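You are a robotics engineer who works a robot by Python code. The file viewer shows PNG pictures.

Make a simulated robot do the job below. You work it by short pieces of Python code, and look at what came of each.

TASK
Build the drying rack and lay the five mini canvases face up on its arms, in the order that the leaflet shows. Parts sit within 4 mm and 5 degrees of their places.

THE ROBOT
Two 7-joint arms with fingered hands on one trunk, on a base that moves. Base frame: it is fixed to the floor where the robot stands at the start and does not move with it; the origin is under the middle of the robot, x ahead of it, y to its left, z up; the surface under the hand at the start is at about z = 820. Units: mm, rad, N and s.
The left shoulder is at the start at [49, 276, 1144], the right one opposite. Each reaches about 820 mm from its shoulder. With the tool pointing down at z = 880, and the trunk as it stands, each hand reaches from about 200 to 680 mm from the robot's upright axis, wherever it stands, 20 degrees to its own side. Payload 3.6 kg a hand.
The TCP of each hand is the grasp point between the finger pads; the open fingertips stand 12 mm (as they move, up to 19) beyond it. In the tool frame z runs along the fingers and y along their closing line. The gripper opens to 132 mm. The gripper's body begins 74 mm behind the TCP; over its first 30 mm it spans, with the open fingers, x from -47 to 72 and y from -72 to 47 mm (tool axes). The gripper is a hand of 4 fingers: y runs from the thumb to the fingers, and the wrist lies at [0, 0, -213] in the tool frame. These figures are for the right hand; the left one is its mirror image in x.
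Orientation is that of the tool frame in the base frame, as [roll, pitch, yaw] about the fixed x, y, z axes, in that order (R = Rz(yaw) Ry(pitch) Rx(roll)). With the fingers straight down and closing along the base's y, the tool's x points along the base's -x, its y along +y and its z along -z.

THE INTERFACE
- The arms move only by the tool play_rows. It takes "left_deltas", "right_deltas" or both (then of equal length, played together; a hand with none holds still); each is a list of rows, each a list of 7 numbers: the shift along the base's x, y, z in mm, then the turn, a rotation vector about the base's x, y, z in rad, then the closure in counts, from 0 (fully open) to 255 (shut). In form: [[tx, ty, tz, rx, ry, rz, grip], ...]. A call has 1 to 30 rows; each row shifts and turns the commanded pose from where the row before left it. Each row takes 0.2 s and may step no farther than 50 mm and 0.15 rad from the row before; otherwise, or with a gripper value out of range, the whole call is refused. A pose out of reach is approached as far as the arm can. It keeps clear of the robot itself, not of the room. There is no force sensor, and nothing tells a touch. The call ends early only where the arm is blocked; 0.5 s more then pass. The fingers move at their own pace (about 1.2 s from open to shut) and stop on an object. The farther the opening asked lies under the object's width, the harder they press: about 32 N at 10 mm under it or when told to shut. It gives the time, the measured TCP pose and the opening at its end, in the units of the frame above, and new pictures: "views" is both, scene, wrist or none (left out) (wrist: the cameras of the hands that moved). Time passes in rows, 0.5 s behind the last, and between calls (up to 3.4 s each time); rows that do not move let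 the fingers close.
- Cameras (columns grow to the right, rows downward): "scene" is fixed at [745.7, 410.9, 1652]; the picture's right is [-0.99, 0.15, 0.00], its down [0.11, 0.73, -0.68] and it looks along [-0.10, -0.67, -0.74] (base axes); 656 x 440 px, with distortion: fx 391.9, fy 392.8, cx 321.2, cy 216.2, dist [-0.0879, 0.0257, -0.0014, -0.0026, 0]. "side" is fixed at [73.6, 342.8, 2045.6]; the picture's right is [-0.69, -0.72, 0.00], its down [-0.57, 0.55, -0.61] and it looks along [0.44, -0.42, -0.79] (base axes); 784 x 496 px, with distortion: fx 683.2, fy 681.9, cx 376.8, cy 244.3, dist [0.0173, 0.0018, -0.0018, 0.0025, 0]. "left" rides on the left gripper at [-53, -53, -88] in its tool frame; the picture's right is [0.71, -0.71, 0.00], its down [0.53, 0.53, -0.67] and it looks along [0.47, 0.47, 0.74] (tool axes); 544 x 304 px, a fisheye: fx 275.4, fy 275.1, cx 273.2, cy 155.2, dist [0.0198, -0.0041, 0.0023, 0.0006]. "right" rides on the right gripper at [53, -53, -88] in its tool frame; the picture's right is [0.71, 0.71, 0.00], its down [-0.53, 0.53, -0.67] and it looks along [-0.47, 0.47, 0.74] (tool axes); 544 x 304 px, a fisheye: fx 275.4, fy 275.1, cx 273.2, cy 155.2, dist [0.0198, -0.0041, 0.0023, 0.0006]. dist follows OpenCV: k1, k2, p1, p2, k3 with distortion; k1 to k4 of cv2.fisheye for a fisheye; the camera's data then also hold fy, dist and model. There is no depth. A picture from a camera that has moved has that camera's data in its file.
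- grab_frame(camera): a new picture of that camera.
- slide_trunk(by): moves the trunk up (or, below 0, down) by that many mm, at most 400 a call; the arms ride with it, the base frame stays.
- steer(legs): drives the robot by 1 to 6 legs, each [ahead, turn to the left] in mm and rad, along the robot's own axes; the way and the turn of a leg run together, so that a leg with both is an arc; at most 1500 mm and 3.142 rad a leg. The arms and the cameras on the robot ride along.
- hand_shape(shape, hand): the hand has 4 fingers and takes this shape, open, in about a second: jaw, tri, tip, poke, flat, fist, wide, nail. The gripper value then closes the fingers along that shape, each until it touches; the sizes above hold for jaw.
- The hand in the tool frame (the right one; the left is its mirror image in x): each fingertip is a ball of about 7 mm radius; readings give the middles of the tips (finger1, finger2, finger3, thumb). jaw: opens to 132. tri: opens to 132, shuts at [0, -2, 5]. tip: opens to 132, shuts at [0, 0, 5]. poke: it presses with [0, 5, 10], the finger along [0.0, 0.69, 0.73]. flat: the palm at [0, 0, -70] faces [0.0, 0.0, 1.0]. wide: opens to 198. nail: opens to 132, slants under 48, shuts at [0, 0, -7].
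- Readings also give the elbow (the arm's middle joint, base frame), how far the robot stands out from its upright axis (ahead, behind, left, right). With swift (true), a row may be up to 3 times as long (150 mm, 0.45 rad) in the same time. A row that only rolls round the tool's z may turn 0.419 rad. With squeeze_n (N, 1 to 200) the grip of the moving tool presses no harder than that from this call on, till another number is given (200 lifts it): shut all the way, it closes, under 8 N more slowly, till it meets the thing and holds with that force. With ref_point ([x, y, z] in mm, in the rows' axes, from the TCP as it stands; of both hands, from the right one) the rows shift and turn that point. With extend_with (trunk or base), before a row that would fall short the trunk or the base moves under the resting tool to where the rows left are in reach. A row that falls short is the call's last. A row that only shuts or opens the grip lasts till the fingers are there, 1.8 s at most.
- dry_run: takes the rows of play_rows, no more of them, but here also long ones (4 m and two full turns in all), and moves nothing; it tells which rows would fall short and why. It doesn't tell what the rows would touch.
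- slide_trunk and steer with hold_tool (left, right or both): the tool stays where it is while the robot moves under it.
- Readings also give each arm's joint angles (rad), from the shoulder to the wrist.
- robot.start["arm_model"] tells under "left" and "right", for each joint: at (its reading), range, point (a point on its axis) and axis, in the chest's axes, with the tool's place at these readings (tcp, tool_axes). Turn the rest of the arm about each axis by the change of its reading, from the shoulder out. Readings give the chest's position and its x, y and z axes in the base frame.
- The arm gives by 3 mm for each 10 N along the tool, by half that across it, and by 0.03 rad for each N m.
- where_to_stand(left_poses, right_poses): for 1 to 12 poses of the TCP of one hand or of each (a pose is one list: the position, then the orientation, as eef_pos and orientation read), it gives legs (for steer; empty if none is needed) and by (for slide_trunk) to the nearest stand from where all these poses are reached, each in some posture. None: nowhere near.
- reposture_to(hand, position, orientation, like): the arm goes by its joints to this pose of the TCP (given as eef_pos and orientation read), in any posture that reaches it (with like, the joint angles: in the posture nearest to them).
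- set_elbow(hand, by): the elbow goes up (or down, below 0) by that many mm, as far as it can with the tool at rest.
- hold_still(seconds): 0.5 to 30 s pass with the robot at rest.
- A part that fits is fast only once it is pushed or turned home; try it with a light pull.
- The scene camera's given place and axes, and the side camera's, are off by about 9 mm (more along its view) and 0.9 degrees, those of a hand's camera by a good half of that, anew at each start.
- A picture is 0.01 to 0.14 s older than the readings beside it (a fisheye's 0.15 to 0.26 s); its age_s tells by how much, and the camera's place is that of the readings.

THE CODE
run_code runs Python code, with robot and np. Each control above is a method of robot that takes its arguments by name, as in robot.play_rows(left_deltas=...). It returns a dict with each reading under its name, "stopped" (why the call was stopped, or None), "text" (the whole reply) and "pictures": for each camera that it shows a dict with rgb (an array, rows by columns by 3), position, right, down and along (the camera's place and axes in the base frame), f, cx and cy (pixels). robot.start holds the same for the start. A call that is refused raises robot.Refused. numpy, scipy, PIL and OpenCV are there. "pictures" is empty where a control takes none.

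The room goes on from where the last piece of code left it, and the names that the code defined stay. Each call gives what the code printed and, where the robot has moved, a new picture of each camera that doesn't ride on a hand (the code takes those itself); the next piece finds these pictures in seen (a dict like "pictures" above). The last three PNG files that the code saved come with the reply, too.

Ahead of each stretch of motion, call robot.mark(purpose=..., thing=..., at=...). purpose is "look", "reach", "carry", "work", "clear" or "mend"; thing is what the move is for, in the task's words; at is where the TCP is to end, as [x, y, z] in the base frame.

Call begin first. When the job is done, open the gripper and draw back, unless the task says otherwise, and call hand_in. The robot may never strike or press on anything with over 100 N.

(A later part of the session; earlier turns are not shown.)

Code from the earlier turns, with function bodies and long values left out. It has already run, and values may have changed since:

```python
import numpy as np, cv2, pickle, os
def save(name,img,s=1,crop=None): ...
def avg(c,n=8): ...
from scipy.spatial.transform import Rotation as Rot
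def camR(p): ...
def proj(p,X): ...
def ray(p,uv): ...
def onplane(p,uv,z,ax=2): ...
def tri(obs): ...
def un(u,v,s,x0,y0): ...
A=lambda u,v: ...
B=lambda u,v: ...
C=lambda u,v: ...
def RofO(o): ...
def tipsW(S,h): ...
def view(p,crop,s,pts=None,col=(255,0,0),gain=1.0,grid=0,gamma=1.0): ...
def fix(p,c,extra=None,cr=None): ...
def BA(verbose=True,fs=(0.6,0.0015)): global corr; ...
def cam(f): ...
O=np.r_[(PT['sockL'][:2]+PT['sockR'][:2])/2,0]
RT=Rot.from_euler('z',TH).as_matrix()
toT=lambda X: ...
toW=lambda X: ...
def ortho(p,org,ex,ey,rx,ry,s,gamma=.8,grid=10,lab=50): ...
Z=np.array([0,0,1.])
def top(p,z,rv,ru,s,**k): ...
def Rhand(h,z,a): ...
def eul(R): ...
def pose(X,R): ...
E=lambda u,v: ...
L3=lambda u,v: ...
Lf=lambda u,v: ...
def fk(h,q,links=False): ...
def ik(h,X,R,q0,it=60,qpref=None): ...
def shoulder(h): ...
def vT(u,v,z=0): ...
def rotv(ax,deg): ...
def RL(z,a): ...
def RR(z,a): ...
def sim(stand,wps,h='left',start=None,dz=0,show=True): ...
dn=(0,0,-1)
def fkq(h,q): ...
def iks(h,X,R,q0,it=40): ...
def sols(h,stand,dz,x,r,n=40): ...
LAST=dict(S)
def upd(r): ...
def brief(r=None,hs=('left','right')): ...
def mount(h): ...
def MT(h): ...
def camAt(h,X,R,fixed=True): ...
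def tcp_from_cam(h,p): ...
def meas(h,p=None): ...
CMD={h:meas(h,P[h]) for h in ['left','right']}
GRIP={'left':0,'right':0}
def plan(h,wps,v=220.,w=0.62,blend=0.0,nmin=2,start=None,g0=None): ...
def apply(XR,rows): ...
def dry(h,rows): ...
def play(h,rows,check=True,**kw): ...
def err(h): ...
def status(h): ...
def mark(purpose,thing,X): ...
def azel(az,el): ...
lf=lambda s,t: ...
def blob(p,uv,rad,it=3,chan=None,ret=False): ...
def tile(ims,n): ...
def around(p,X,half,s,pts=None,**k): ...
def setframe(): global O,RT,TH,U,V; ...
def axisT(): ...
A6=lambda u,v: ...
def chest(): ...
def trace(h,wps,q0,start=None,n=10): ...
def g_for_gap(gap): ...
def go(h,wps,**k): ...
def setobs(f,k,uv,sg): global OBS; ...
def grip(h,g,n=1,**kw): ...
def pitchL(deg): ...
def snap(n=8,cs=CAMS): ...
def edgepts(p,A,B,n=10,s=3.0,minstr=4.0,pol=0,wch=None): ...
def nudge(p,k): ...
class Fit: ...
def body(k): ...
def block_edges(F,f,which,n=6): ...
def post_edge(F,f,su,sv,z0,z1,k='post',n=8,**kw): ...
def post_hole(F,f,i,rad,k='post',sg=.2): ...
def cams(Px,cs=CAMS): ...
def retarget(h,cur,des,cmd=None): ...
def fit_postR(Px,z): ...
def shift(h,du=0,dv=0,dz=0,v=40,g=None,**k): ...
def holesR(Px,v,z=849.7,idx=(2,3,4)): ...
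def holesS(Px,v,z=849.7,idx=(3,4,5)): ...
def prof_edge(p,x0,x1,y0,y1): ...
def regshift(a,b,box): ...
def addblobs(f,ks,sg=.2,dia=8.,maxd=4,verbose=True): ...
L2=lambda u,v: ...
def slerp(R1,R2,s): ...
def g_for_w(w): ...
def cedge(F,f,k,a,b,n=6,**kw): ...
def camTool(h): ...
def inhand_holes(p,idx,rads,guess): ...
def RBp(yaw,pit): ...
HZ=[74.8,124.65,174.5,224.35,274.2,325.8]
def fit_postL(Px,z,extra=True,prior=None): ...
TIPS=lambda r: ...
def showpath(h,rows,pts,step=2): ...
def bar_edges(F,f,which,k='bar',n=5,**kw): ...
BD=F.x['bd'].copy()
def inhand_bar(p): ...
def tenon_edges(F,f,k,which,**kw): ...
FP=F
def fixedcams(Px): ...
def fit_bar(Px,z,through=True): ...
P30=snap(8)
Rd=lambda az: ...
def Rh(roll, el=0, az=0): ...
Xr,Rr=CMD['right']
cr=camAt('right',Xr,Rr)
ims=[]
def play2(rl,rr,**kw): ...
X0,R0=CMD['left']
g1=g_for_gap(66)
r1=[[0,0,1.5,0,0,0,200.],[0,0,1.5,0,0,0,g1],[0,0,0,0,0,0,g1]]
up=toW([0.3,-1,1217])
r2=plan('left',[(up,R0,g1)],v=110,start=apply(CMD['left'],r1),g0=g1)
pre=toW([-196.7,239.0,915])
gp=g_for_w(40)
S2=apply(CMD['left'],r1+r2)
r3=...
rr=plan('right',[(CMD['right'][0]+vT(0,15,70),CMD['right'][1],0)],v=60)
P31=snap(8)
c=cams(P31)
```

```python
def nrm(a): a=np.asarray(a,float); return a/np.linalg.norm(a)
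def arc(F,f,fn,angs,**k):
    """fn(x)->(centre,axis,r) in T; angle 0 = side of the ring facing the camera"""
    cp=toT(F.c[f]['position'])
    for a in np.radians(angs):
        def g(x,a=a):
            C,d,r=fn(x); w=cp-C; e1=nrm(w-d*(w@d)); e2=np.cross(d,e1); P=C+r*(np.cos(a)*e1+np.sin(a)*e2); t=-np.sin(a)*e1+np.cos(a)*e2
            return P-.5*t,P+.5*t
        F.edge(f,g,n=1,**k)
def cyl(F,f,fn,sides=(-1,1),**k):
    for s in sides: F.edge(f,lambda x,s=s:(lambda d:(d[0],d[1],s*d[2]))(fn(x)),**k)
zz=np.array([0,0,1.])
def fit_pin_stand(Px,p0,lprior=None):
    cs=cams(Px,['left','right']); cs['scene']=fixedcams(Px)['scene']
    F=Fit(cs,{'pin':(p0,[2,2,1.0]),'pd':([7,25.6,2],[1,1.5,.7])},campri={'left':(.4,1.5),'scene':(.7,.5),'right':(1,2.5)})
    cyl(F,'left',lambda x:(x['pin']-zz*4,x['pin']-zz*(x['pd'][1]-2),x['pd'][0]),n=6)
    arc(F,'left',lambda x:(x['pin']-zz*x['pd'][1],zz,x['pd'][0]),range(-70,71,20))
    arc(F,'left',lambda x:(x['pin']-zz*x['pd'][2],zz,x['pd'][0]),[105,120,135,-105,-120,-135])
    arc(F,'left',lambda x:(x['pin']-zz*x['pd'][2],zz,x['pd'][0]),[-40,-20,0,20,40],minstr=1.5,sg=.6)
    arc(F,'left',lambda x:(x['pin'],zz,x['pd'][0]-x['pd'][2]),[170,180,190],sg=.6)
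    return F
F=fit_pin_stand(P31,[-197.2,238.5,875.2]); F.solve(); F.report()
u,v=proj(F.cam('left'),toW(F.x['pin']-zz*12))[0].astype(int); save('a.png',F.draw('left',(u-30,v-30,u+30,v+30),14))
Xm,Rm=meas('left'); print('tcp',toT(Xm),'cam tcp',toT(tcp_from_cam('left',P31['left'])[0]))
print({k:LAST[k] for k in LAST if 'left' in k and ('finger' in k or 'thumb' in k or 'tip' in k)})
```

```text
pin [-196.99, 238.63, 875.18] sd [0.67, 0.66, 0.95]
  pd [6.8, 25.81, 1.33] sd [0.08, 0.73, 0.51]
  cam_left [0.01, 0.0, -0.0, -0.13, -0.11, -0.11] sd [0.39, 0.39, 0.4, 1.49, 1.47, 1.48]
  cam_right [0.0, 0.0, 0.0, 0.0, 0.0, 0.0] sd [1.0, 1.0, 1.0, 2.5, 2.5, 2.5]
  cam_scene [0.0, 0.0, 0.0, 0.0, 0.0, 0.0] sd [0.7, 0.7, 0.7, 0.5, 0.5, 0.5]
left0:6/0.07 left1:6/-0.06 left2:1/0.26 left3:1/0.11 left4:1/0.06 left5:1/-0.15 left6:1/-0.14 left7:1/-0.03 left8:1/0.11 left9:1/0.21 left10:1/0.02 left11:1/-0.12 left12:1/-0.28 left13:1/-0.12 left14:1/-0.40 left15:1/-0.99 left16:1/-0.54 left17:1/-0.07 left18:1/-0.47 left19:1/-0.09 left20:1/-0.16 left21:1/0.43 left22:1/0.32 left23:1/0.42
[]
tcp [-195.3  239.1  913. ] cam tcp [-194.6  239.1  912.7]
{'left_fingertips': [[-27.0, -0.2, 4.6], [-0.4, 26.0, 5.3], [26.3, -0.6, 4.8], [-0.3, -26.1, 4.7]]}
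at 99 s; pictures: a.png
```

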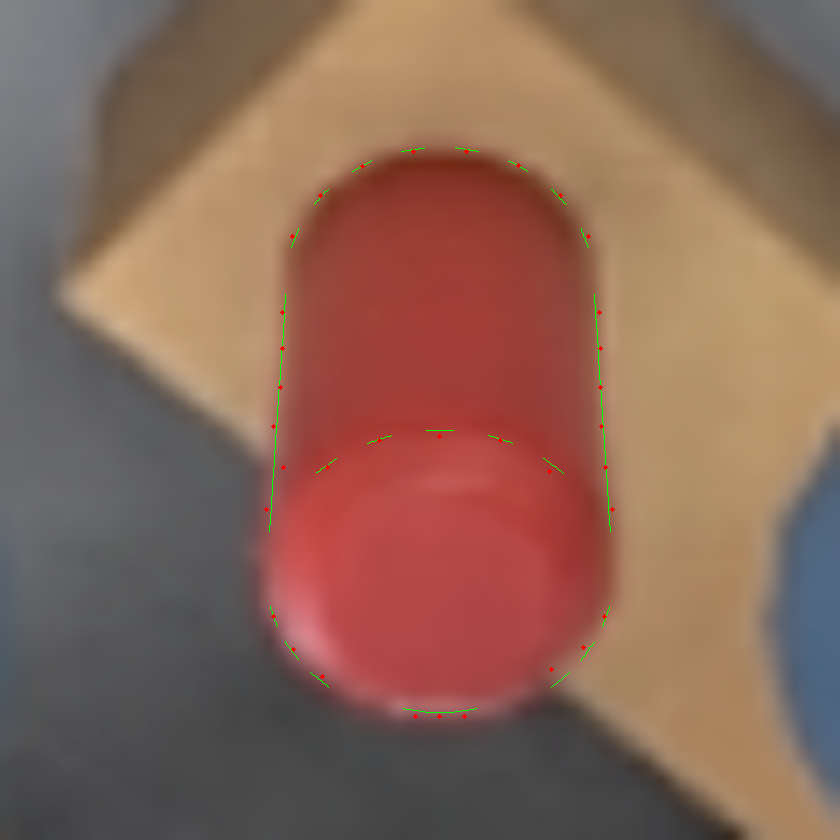

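```python
PIN1=F.x['pin'].copy()
go('left',[(toW([-198.0,238.6,875.5]),Rd(-45),g_for_w(26))],v=70); status('left')
P32=snap(8,['left','right','scene'])
cs=cams(P32,['left']); cs['a']=fix(P31['left'],'left')
F=Fit(cs,{'pin':(PIN1,[2,2,.7]),'pd':([6.85,25.8,1.5],[.15,.7,.5])},campri={'left':(.5,1.5),'a':(.5,1.5)})
for f in ('left','a'):
    cyl(F,f,lambda x:(x['pin']-zz*(10 if f=='left' else 4),x['pin']-zz*(x['pd'][1]-2),x['pd'][0]),n=6)
    arc(F,f,lambda x:(x['pin']-zz*x['pd'][1],zz,x['pd'][0]),range(-70,71,20))
    arc(F,f,lambda x:(x['pin']-zz*x['pd'][2],zz,x['pd'][0]),[135,-135])
    arc(F,f,lambda x:(x['pin'],zz,x['pd'][0]-x['pd'][2]),[170,180,190],sg=.6)
F.solve(); 
def tcpT(F,f='left',h='left'):
    """TCP pose (T position, world R) implied by a fitted hand camera"""
    c=F.cam(f); ct=camTool(h); R=camR(c).T@camR(ct); X=c['position']-R@ct['position']; return toT(X),R
print('pin - tcp',F.x['pin']-tcpT(F)[0])
u,v=proj(F.cam('left'),toW(F.x['pin']-zz*12))[0].astype(int); save('a.png',F.draw('left',(u-70,v-45,u+70,v+75),8))
```

```text
t=100.9 left cmd [-198.   238.6  875.5] meas-cmd [ 0.2  0.1 -0.9] mrad [ 4.4 -2.1 -1.5] w 26.0 q [1.3, 1.28, -2.1, 2.21, -2.14, 0.81, 0.55] elbow [-115.6  419.4 1301.5]
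  pin [-196.7, 239.16, 875.23] sd [0.55, 0.55, 0.66]
  pd [6.84, 25.58, 1.28] sd [0.07, 0.54, 0.36]
  cam_left [0.51, -0.22, -0.04, 0.27, 0.62, 0.07] sd [0.39, 0.38, 0.5, 1.45, 1.45, 1.5]
  cam_a [-0.47, 0.2, 0.05, -0.32, -0.74, -0.19] sd [0.39, 0.4, 0.49, 1.42, 1.42, 1.49]
pin - tcp [1.7 0.3 1. ]
at 101 s; pictures: scene, side, a.png
```

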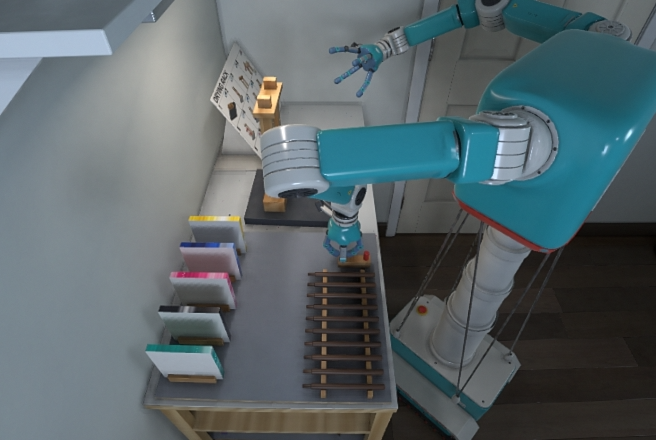

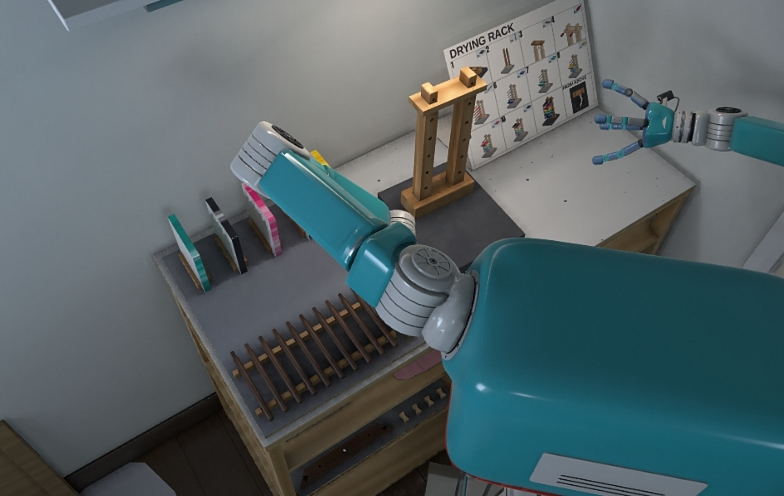

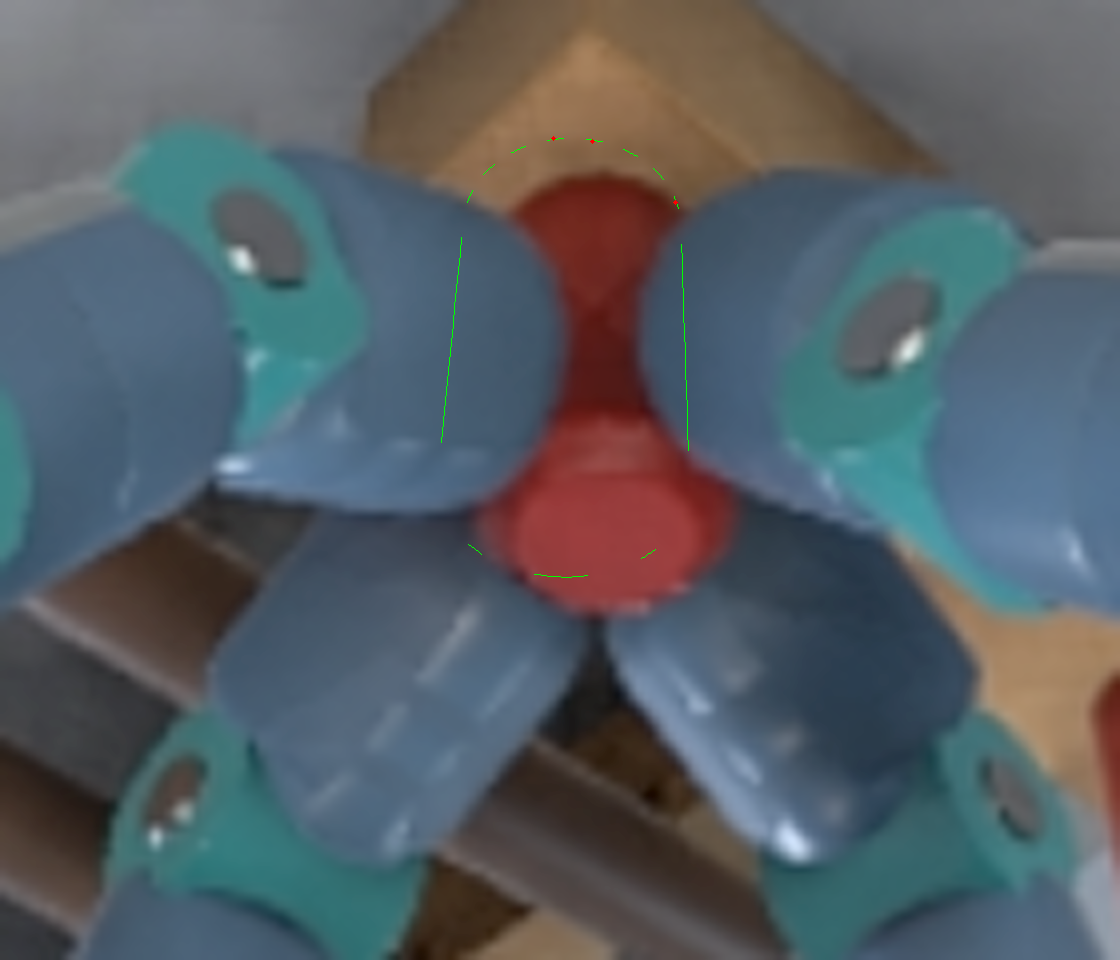

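```python
def handcam(p,R=None):
    c=camAt('left',toW([0,0,0]),RL(dn,(0,-1,0)) if R is None else R); c['rgb']=p['rgb']; return c
c=handcam(P32['left'],Rd(-45))
F=Fit({'left':c},{'pin':([0,0,1],[2,2,1.0]),'pd':([6.85,25.8,1.6],[.1,.5,.4])},campri={'left':(.001,.001)})
arc(F,'left',lambda x:(x['pin']-zz*x['pd'][1],zz,x['pd'][0]),range(-45,46,15))
arc(F,'left',lambda x:(x['pin']-zz*x['pd'][2],zz,x['pd'][0]),[90,105,120,-90,-105,-120,0],minstr=2)
arc(F,'left',lambda x:(x['pin'],zz,x['pd'][0]-x['pd'][2]),[160,170,180,190,200],sg=.6)
F.solve(searches=(5,3,1.5))
u,v=proj(F.cam('left'),toW(F.x['pin']-zz*12))[0].astype(int); save('a.png',F.draw('left',(u-70,v-45,u+70,v+75),8))
for k in range(3):
    p=robot.grab_frame(camera='left')['pictures']['left']; print(toT(tcp_from_cam('left',p)[0]),toT(p['position']),p['age_s'] if 'age_s' in p else '')
print(toT(tcp_from_cam('left',P32['left'])[0]), Rot.from_matrix(tcp_from_cam('left',P32['left'])[1]@Rd(-45).T).as_rotvec()@RT*1e3)
print(toT(LAST['left_eef_pos']), Rot.from_matrix(RofO(LAST['left_orientation'])@Rd(-45).T).as_rotvec()@RT*1e3, LAST['left_fingertips'])
```

```text
pin [-1.32, 0.28, 1.68] sd [0.47, 0.48, 0.79]
  pd [6.93, 25.6, 1.58] sd [0.08, 0.4, 0.31]
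  cam_left [-0.0, -0.0, 0.0, 0.0, 0.0, 0.0] sd [0.0, 0.0, 0.0, 0.0, 0.0, 0.0]
[-198.2  239.4  874.4] [-145.4  186.   962.2] 0.2
[-198.2  239.4  874.4] [-145.4  186.   962.2] 0.2
[-198.2  239.4  874.4] [-145.4  186.   962.2] 0.2
[-198.2  239.4  874.4] [ 5.1 -2.2 -0.9]
[-197.4  237.9  874.9] [ 3.6 -2.  -2.1] [[-14.3, 0.1, 3.2], [0.5, 13.5, 3.1], [13.4, -0.4, 3.4], [-0.2, -16.1, 3.1]]
at 101 s; pictures: a.png
```

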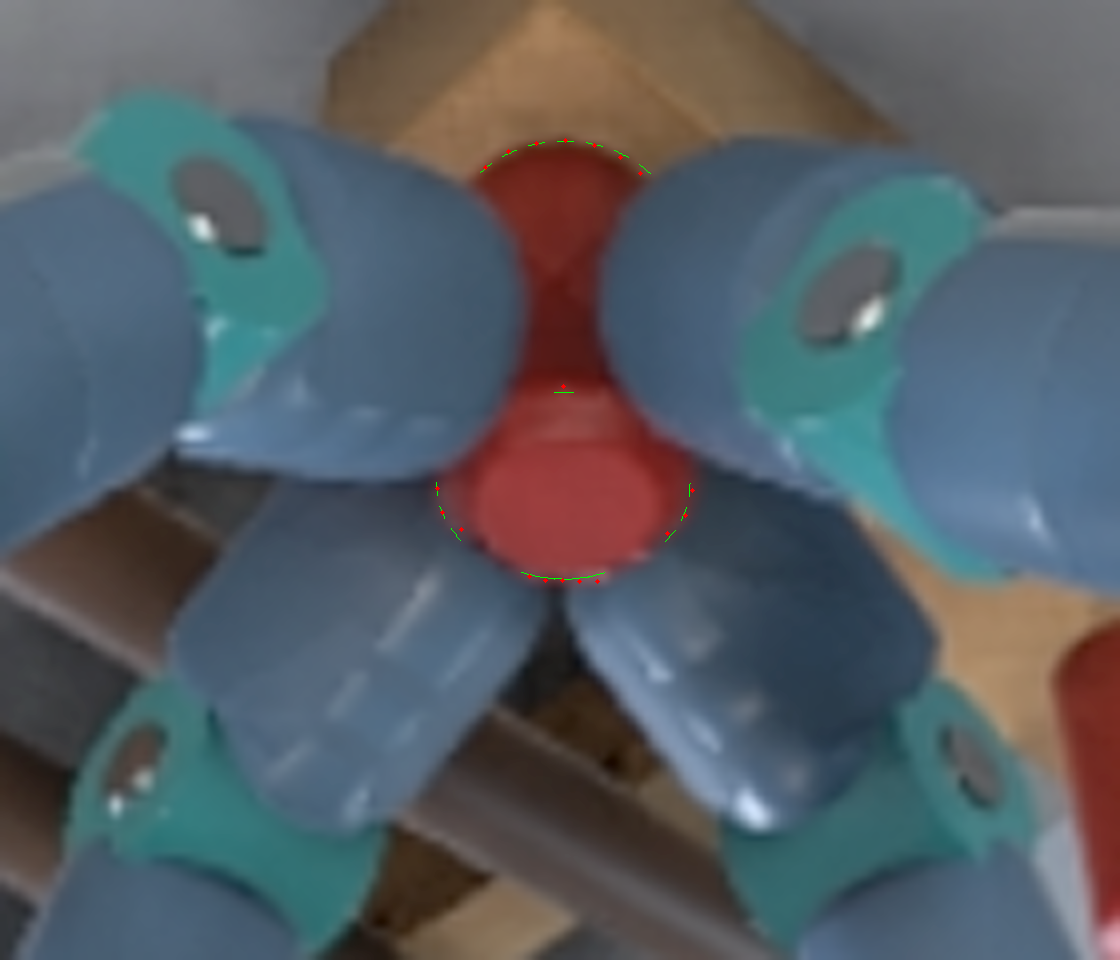

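```python
print(LAST['text']); print(GRIP, g_for_w(26))
r=robot.grab_frame(camera='left'); print(r['text'][:1500]); print([k for k in r])
```

```text
clock: 100.9
left_eef_pos: [597.3, -192.8, 874.9]
left_orientation: [3.138, 0.002, 2.92]
left_gripper_width: 26.0
left_shape: jaw
left_fingertips: [[-14.3, 0.1, 3.2], [0.5, 13.5, 3.1], [13.4, -0.4, 3.4], [-0.2, -16.1, 3.1]]
left_joint angles: [1.295, 1.285, -2.096, 2.208, -2.145, 0.806, 0.552]
left_elbow: [716.6, -33.4, 1301.5]
right_eef_pos: [499.7, -661.7, 1121.5]
right_orientation: [-1.86, 0.768, -1.291]
right_gripper_width: 131.8
right_shape: jaw
right_fingertips: [[72.4, -0.1, 5.0], [0.1, 72.1, 4.6], [-72.0, 0.1, 5.3], [0.9, -73.2, 5.5]]
right_joint angles: [1.546, 0.553, -1.944, 0.967, -2.506, -0.853, 1.868]
right_elbow: [84.0, -637.8, 1293.4]
left joints allow a turn about the tool's z of: [3.84, -2.618]
trunk travel left (down, up): [-555.0, 121.0]
robot x, y, heading: [152.8, -167.1, -0.951]
stands out: [701.0, 258.0, 611.0, 410.0]
chest position: [154.8, -162.4, 1276.9]
chest axes: [[0.5789, -0.8154, -0.0047], [0.8154, 0.5789, -0.0001], [0.0028, -0.0038, 1.0]]
{'left': 205.0, 'right': 0.0} 204.77272727272725
taken
['stopped', 'text', 'taken', 'pictures']
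at 101 s; pictures: none, as the robot has not moved
```

```python
print(np.round(RT.T@Rd(-45),2))
hc=toW([-226,238,845])
A=[around(fix(P[c_],c_),hc,(30,20),9) for P in(P30,P31,P32) for c_ in('scene',)]
B=[around(fix(P[c_],c_),hc,(30,20),9) for P in(P31,P32,P32) for c_ in('right',)]
save('a.png',tile(A+B,3))
save('b.png',tile([top(fix(P[ 'left'],'left'),849.6,(275,205),(-170,-250),7) for P in(P31,P32)],2))
```

```text
[[-1. -0.  0.]
 [-0.  1.  0.]
 [ 0.  0. -1.]]
at 101 s; pictures: a.png, b.png
```

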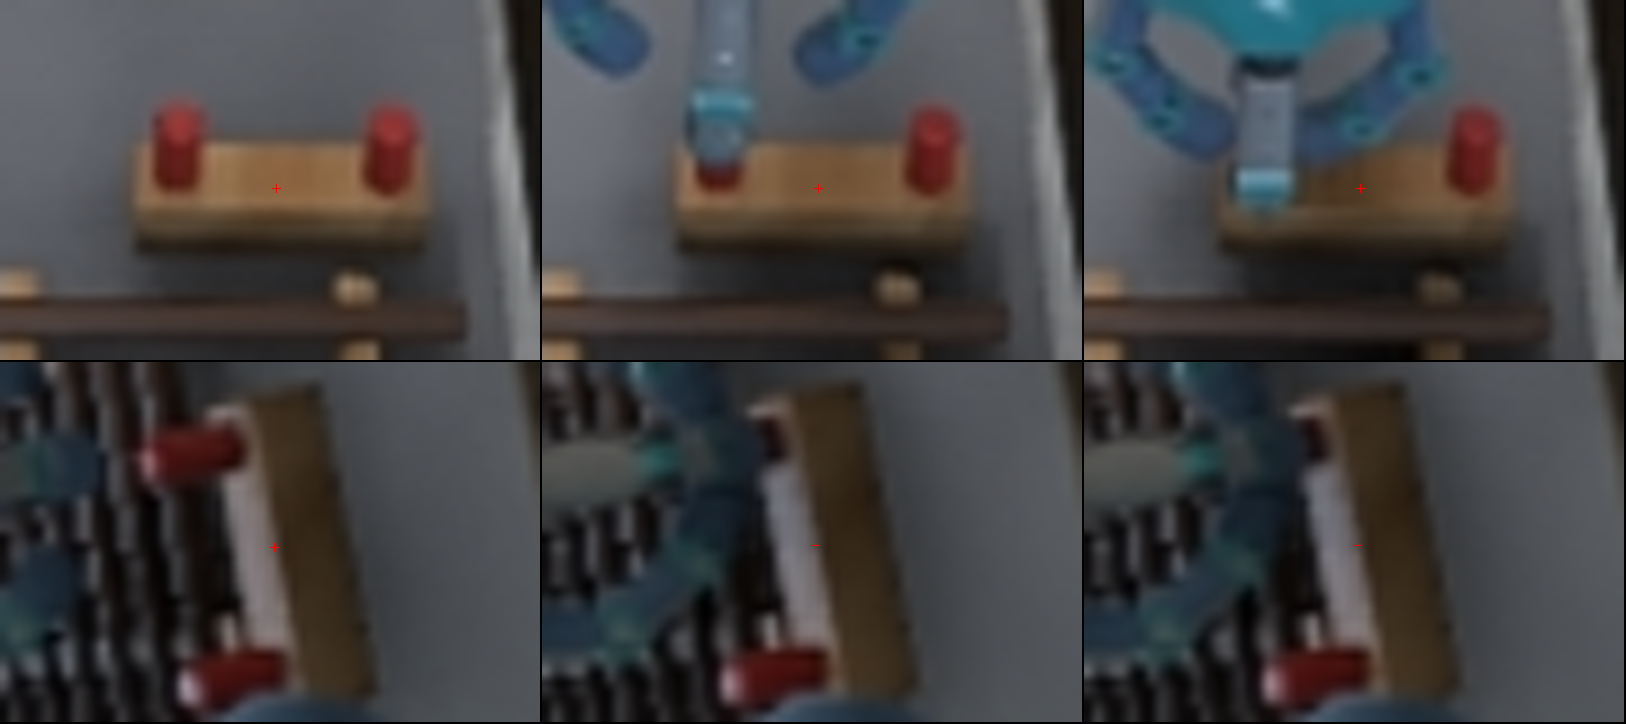

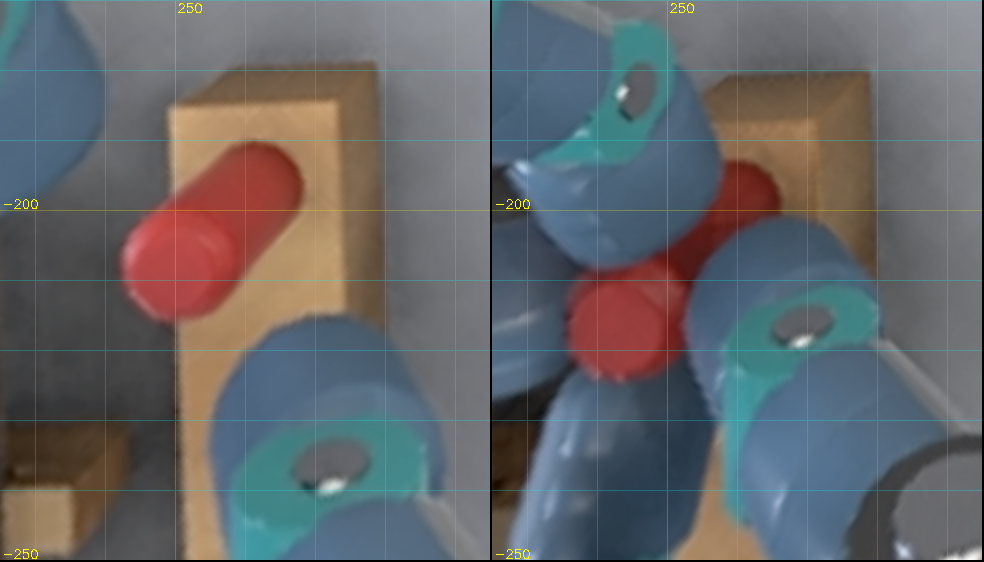

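```python
X0,R0=CMD['left']
grip('left',255); status('left'); print(LAST['left_fingertips'])
P33=snap(6,['left'])
def pinpath(X0,R0,v):
    return [(X0+Z*30,R0,255,90),(toW([-150,130,1000]),slerp(R0,Rh(0),.15),255),(toW([-112,v+50,1130]),slerp(R0,Rh(0),.5),255),(toW([-88,v+8,1186]),slerp(R0,Rh(0),.85),255,150),(toW([-66,v,1176.6]),Rh(0),255,60)]
wp=pinpath(X0,R0,-45)
trace('left',[(str(i),w[0],w[1]) for i,w in enumerate(wp)],LAST['left_joint angles'])
rows=plan('left',wp,v=220,blend=.1); print(len(rows),dry('left',rows))
showpath('left',rows,np.array([[0,0,0],[0,0,45.]]),1)
save('a.png',view(P33['left'],(205,60,345,180),8,gamma=.8))
```

```text
t=102.4 left cmd [-198.   238.6  875.5] meas-cmd [-0.   0.2 -0.7] mrad [ 4.1 -2.2 -1.5] w 8.5 q [1.29, 1.29, -2.09, 2.21, -2.15, 0.81, 0.55] elbow [-116.1  418.8 1300.8]
[[-9.5, -0.6, 5.1], [0.1, 11.5, 5.1], [10.2, -0.3, 4.6], [0.4, -8.8, 4.1]]
0        [1.37, 1.34, -2.09, 2.28, -2.08, 0.84, 0.52] err 0.0 0.0 minmargin 0.24 elbow [-118.8  429.8 1320.8]
1        [1.6, 1.23, -1.93, 2.24, -1.96, 1.05, 0.7] err 0.0 0.0 minmargin 0.23 elbow [-116.2  376.8 1363.1]
2        [1.83, 0.91, -1.81, 2.1, -2.13, 1.48, 1.15] err 0.0 0.0 minmargin 0.27 elbow [-139.1  268.8 1407.5]
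3        [1.86, 0.62, -1.92, 1.9, -2.39, 1.87, 1.48] err 0.0 0.0 minmargin 0.14 elbow [-173.5  185.8 1397.5]
4        [1.79, 0.49, -2.02, 1.71, -2.52, 1.98, 1.6] err 0.0 0.0 minmargin 0.02 elbow [-184.7  155.5 1363. ]
20 every row is in reach
0 [[-198.0, 239.0, 875.0], [-198.0, 239.0, 830.0]]
1 [[-198.0, 239.0, 879.0], [-198.0, 239.0, 834.0]]
2 [[-198.0, 238.0, 891.0], [-198.0, 238.0, 846.0]]
3 [[-193.0, 228.0, 911.0], [-192.0, 228.0, 866.0]]
4 [[-183.0, 204.0, 936.0], [-179.0, 203.0, 891.0]]
5 [[-169.0, 174.0, 962.0], [-163.0, 171.0, 917.0]]
6 [[-157.0, 144.0, 988.0], [-148.0, 141.0, 944.0]]
7 [[-146.0, 117.0, 1014.0], [-134.0, 113.0, 971.0]]
8 [[-138.0, 92.0, 1040.0], [-121.0, 86.0, 998.0]]
9 [[-131.0, 67.0, 1065.0], [-109.0, 61.0, 1026.0]]
10 [[-123.0, 43.0, 1091.0], [-98.0, 36.0, 1054.0]]
11 [[-116.0, 19.0, 1115.0], [-87.0, 12.0, 1082.0]]
12 [[-110.0, 2.0, 1134.0], [-77.0, -5.0, 1104.0]]
13 [[-105.0, -7.0, 1146.0], [-69.0, -14.0, 1120.0]]
14 [[-100.0, -15.0, 1157.0], [-61.0, -22.0, 1135.0]]
15 [[-96.0, -24.0, 1168.0], [-54.0, -29.0, 1151.0]]
16 [[-91.0, -32.0, 1179.0], [-48.0, -36.0, 1166.0]]
17 [[-84.0, -38.0, 1183.0], [-39.0, -41.0, 1174.0]]
18 [[-74.0, -42.0, 1180.0], [-29.0, -43.0, 1176.0]]
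19 [[-68.0, -44.0, 1177.0], [-23.0, -45.0, 1177.0]]
20 [[-66.0, -45.0, 1177.0], [-21.0, -45.0, 1177.0]]
at 102 s; pictures: scene, side, a.png
```

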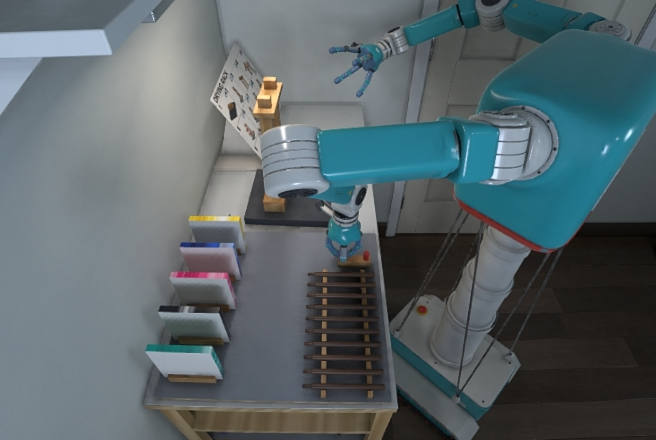

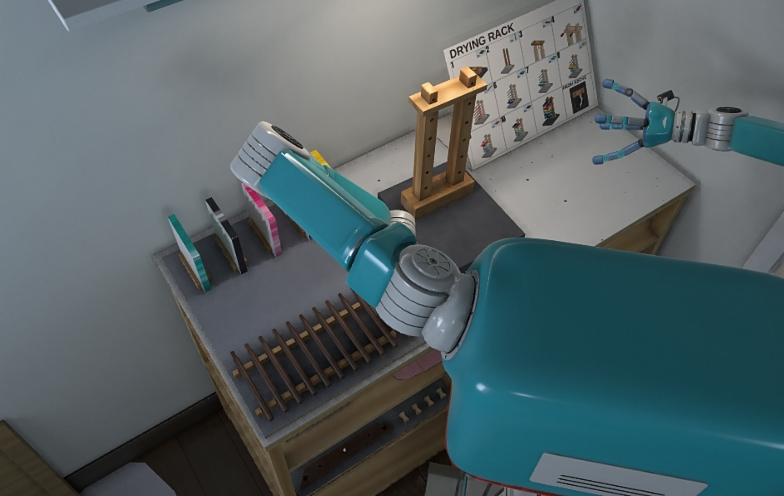

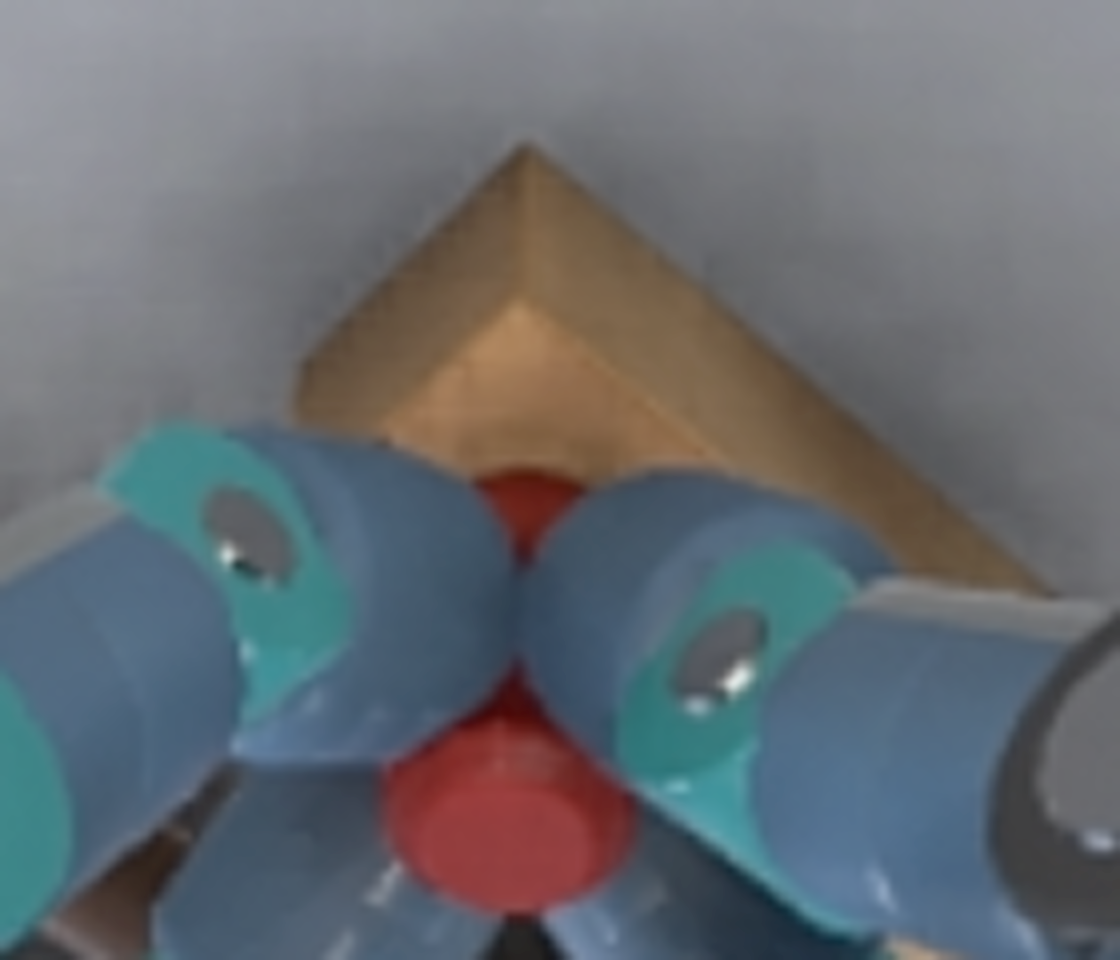

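```python
def pinpath(X0,R0,v):
    return [(X0+Z*42,R0,255,100),(toW([-150,130,1000]),slerp(R0,Rh(0),.15),255),(toW([-112,v+50,1130]),slerp(R0,Rh(0),.5),255),(toW([-90,v+8,1188]),slerp(R0,Rh(0),.85),255,150),(toW([-71,v,1178]),Rh(0),255,60)]
rows=plan('left',pinpath(X0,R0,-45),v=220,blend=.1); print(len(rows),dry('left',rows))
mark('carry','the first pin',toW([-41,-45,1175.6])); play('left',rows); status('left'); print(LAST['left_fingertips'])
P34=snap(8); c=cams(P34)
save('a.png',view(P34['left'],(175,0,375,180),7,gamma=.8)); save('b.png',around(c['right'],toW([-40,-45,1175]),(45,45),11,gamma=.7))
```

```text
20 every row is in reach
t=106.9 left cmd [ -71.  -45. 1178.] meas-cmd [0.5 0.2 1.8] mrad [2.4 2.9 1.8] w 8.9 q [1.95, 0.4, -2.21, 1.72, -2.31, 1.87, 1.75] elbow [-219.   131.  1402.4]
[[-9.5, -0.6, 5.1], [0.1, 11.5, 5.1], [10.2, -0.3, 4.6], [0.4, -8.8, 4.1]]
at 107 s; pictures: scene, side, a.png, b.png
```

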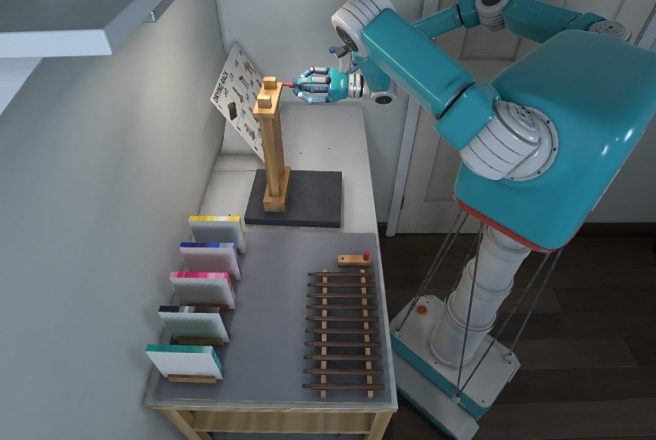

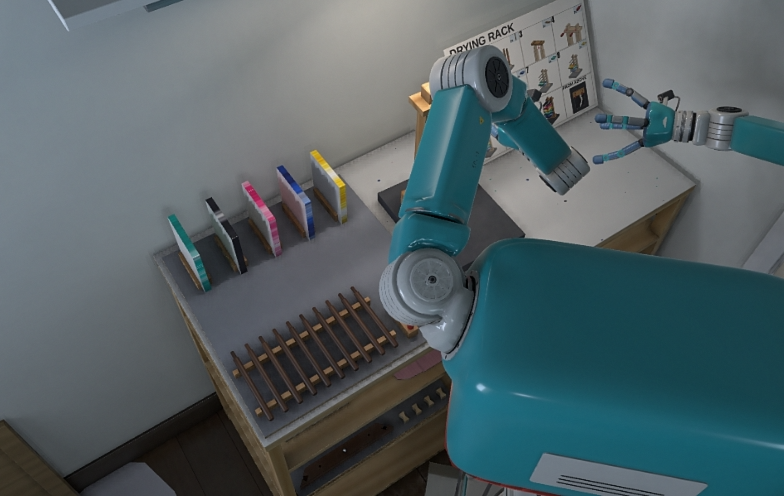

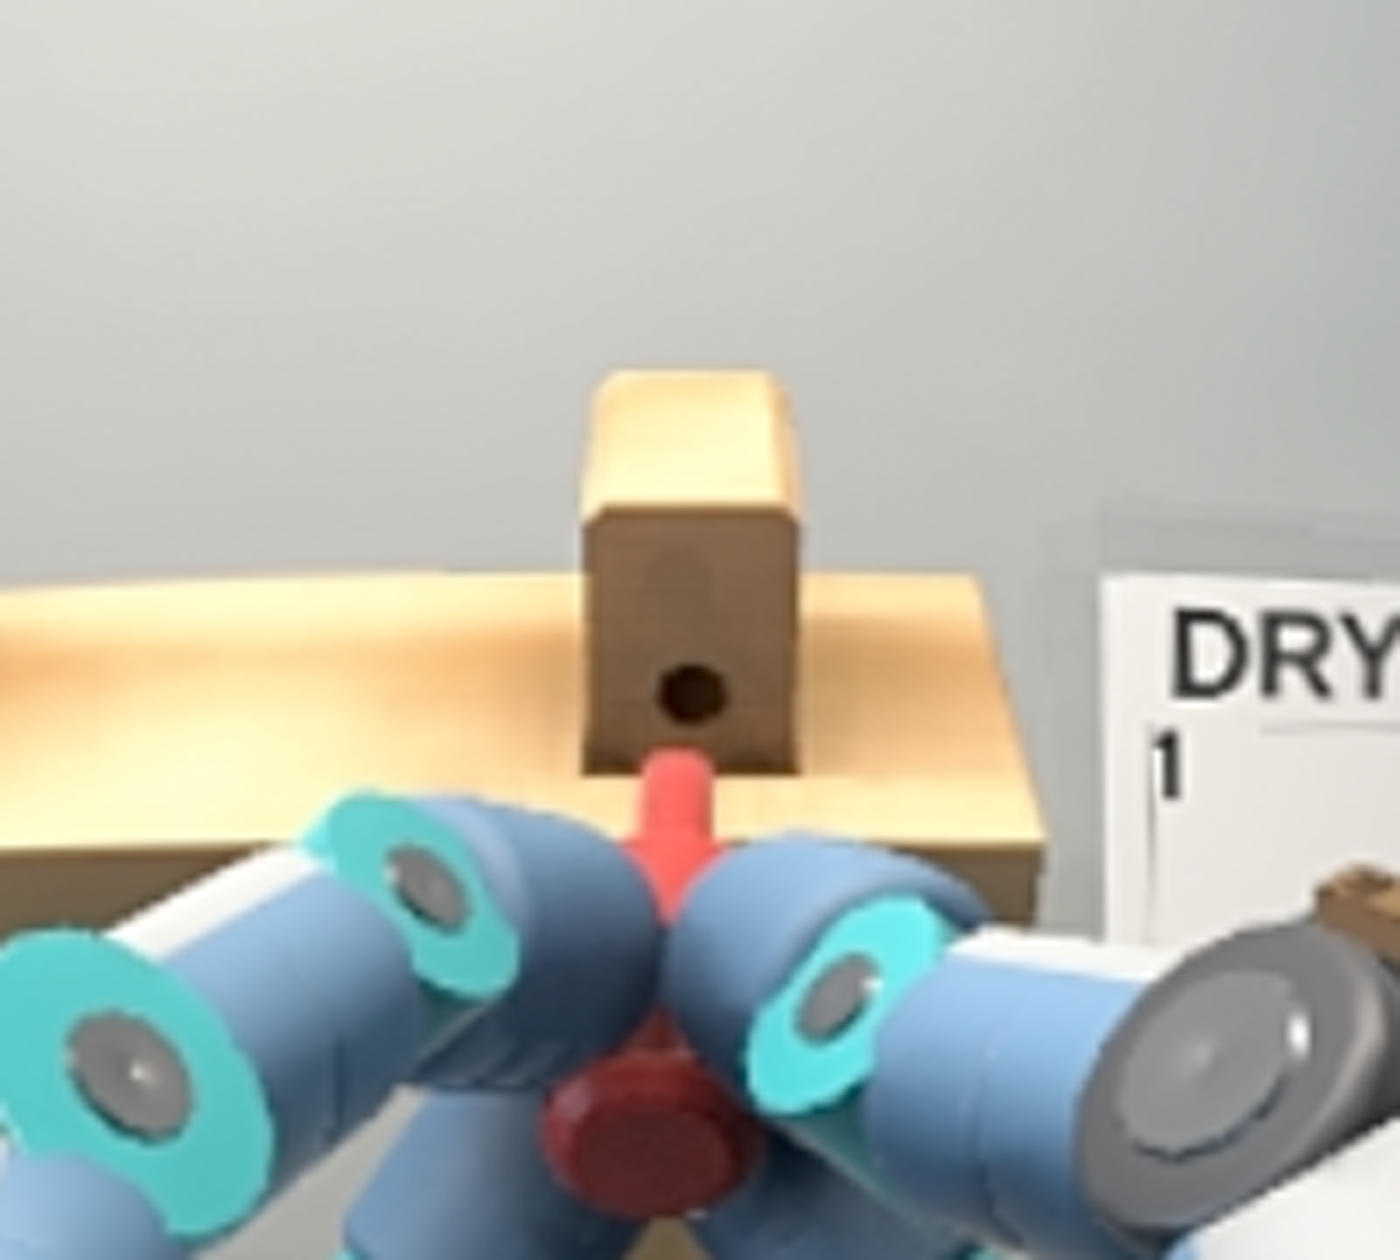

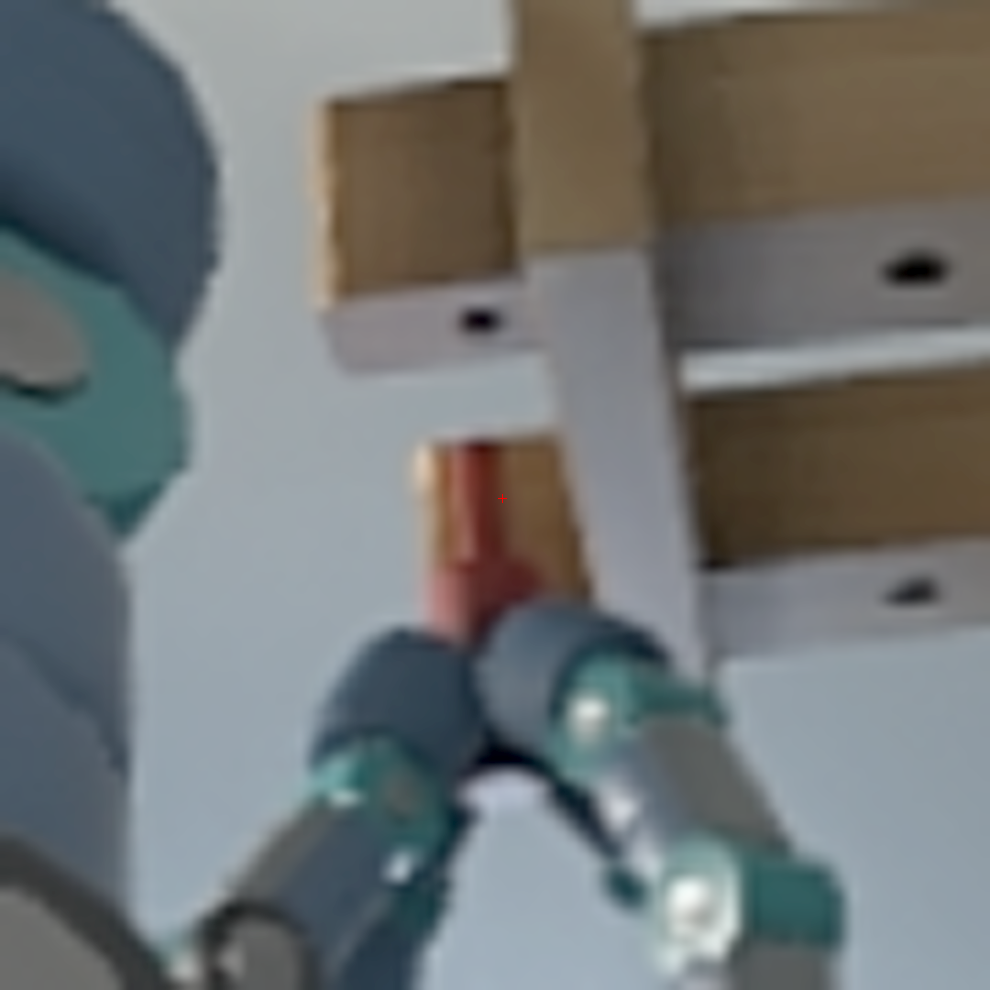

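```python
print(FP.x['R'],FP.x['L'],FP.x['tn'],BD,HZ)
uu=np.array([1,0,0.])
def axis5(p): return nrm([1,p[3]*1e-3,p[4]*1e-3])
def fit_pin(Px,p0,k='R',pd=([6.9,25.7,1.6,2.9,18],[.08,.4,.3,.2,3]),stem=True,rightpin=True,rack=None,sdp=(2,2,2,60,60),show=None):
    cs=cams(Px,['left','right']); cs['scene']=fixedcams(Px)['scene']
    rk=rack or RK
    F=Fit(cs,{'pin':(p0,sdp),'pd':pd,'R':(rk['R'],[.15,.15,.1,1,1,5]),'L':(rk['L'],[.15,.15,.1,1,1,5]),'tn':(rk['tn'],[.1,.3,.4]),'bar':(rk['bar'],[.4,.4,.3,5,5,5]),'bd':(BD,[.05,.1,.15,.05,.05]),'pw':([14.93],[.03]),'blk':([30.05,79.9,16.05],[.1,.15,.1]),'ph':([HZ[5],3.0],[.3,.3])},campri={'left':(1.2,3),'right':(1.2,3),'scene':(.3,.3)})
    B_=body(k); hole=lambda x:B_(x,(-15,0,x['ph'][0]))
    if stem: arc(F,'left',lambda x:(hole(x),uu,x['ph'][1]),range(0,360,30) if stem is True else stem,sg=.25)
    for sv in(-1,1): F.edge('left',lambda x,sv=sv:(B_(x,(-15,sv*x['tn'][0],x['ph'][0]+(-4 if stem else 5))),B_(x,(-15,sv*x['tn'][0],x['tn'][2]-4))),n=6)
    tenon_edges(F,'left',k,'tf tb')
    s=-1 if k=='R' else 1; Bb=body('bar'); d=lambda x:x['bd']
    F.edge('left',lambda x:(Bb(x,(d(x)[0],s*58,0)),Bb(x,(d(x)[0],s*72,0))),n=4); F.edge('left',lambda x:(Bb(x,(d(x)[0],s*30,0)),Bb(x,(d(x)[0],-s*15,0))),n=6)
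    bar_edges(F,'left','r' if k=='R' else 'l'); F.edge('left',lambda x:(Bb(x,(-d(x)[0],s*8,0)),Bb(x,(-d(x)[0],-s*25,0))),n=6)
    for kk in 'LR':
        for i in range(5): post_hole(F,'right',i,5 if kk=='R' else 4,k=kk)
    if stem is True or k=='L': F.point('right',lambda x:body('R')(x,(-15,0,x['ph'][0])),rad=3) if k=='R' else None
    post_edge(F,'right',1,-1,70,280,k='R',n=10); bar_edges(F,'right','r r_'); tenon_edges(F,'right','R','vbr vfr')
    P=lambda x,s:x['pin'][:3]+axis5(x['pin'])*s; ax=lambda x:axis5(x['pin']); D=lambda x:x['pd']
    if stem:
        cyl(F,'left',lambda x:(P(x,9),P(x,D(x)[4]-2.5),D(x)[3]),n=4,sg=.25)
        arc(F,'left',lambda x:(P(x,D(x)[4]-.5),ax(x),D(x)[3]-.3),[-20,0,20],sg=.5)
    arc(F,'left',lambda x:(P(x,0),ax(x),D(x)[0]),[-38,38] if stem else [-30,-15,0,15,30],sg=.5)
    arc(F,'left',lambda x:(P(x,-D(x)[1]+D(x)[2]),ax(x),D(x)[0]),[80,95,110,125,-80,-95,-110,-125],minstr=2)
    arc(F,'left',lambda x:(P(x,-D(x)[1]),ax(x),D(x)[0]-D(x)[2]),[160,180,200],sg=.6,minstr=2)
    if rightpin:
        if stem: cyl(F,'right',lambda x:(P(x,3),P(x,D(x)[4]-3),D(x)[3]),n=4,wch=[0,1,0],minstr=2,sg=.3,smax=2.5)
        cyl(F,'right',lambda x:(P(x,-2),P(x,-6),D(x)[0]),n=2,wch=[0,1,0],minstr=2,sg=.4,smax=2.5)
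        if stem: arc(F,'right',lambda x:(P(x,D(x)[4]-.5),ax(x),D(x)[3]-.3),[0],sg=.5,wch=[0,1,0],smax=2.5)
    F.solve(searches=(4,3,2,1.5),show=show or ['pin','pd','ph','cam_left','cam_right','bar'])
    H=hole(F.x); tip=P(F.x,F.x['pd'][4]); print('hole',H.round(2).tolist(),'tip-hole',(tip-H).round(2).tolist(),'shoulder-hole',(F.x['pin'][:3]-H).round(2).tolist()); F.H=H; F.tip=tip
    return F
RK={'R':FP.x['R'].copy(),'L':FP.x['L'].copy(),'tn':FP.x['tn'].copy(),'bar':np.array([0.1,0,1168.4,0,0,0])}
F=fit_pin(P34,[-48.5,-44.6,1179.3,-35,-10])
save('a.png',F.draw('left',(205,40,345,180),8)); u,v=proj(F.cam('right'),toW([-30,-45,1175]))[0].astype(int); save('b.png',F.draw('right',(u-25,v-35,u+35,v+25),16))
```

```text
[  0.2 -45.  849.8   0.2  -0.7   1. ] [  0.2  45.  849.8   0.2  -0.1   0. ] [  9.1 304.7 343.3] [24.9 75.1 14.1 15.6  9.5] [74.8, 124.65, 174.5, 224.35, 274.2, 325.8]
  pin [-49.92, -43.78, 1180.18, -35.96, 37.86] sd [0.68, 0.28, 0.27, 4.54, 24.62]
  pd [6.89, 25.7, 1.62, 2.66, 14.89] sd [0.07, 0.35, 0.28, 0.05, 0.78]
  ph [325.89, 2.95] sd [0.18, 0.05]
  cam_left [-0.14, 0.7, 1.49, -3.4, 0.32, 1.66] sd [0.51, 0.44, 0.79, 2.35, 2.62, 2.47]
  cam_right [0.45, -0.53, -0.58, 1.24, 0.59, 0.2] sd [0.7, 0.74, 0.54, 1.87, 1.55, 1.28]
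  bar [-0.48, 0.26, 1167.98, 2.01, -0.16, -0.44] sd [0.33, 0.28, 0.21, 2.84, 3.44, 4.06]
hole [-14.85, -45.21, 1175.72] tip-hole [-20.21, 0.89, 5.02] shoulder-hole [-35.07, 1.43, 4.46]
at 107 s; pictures: a.png, b.png
```

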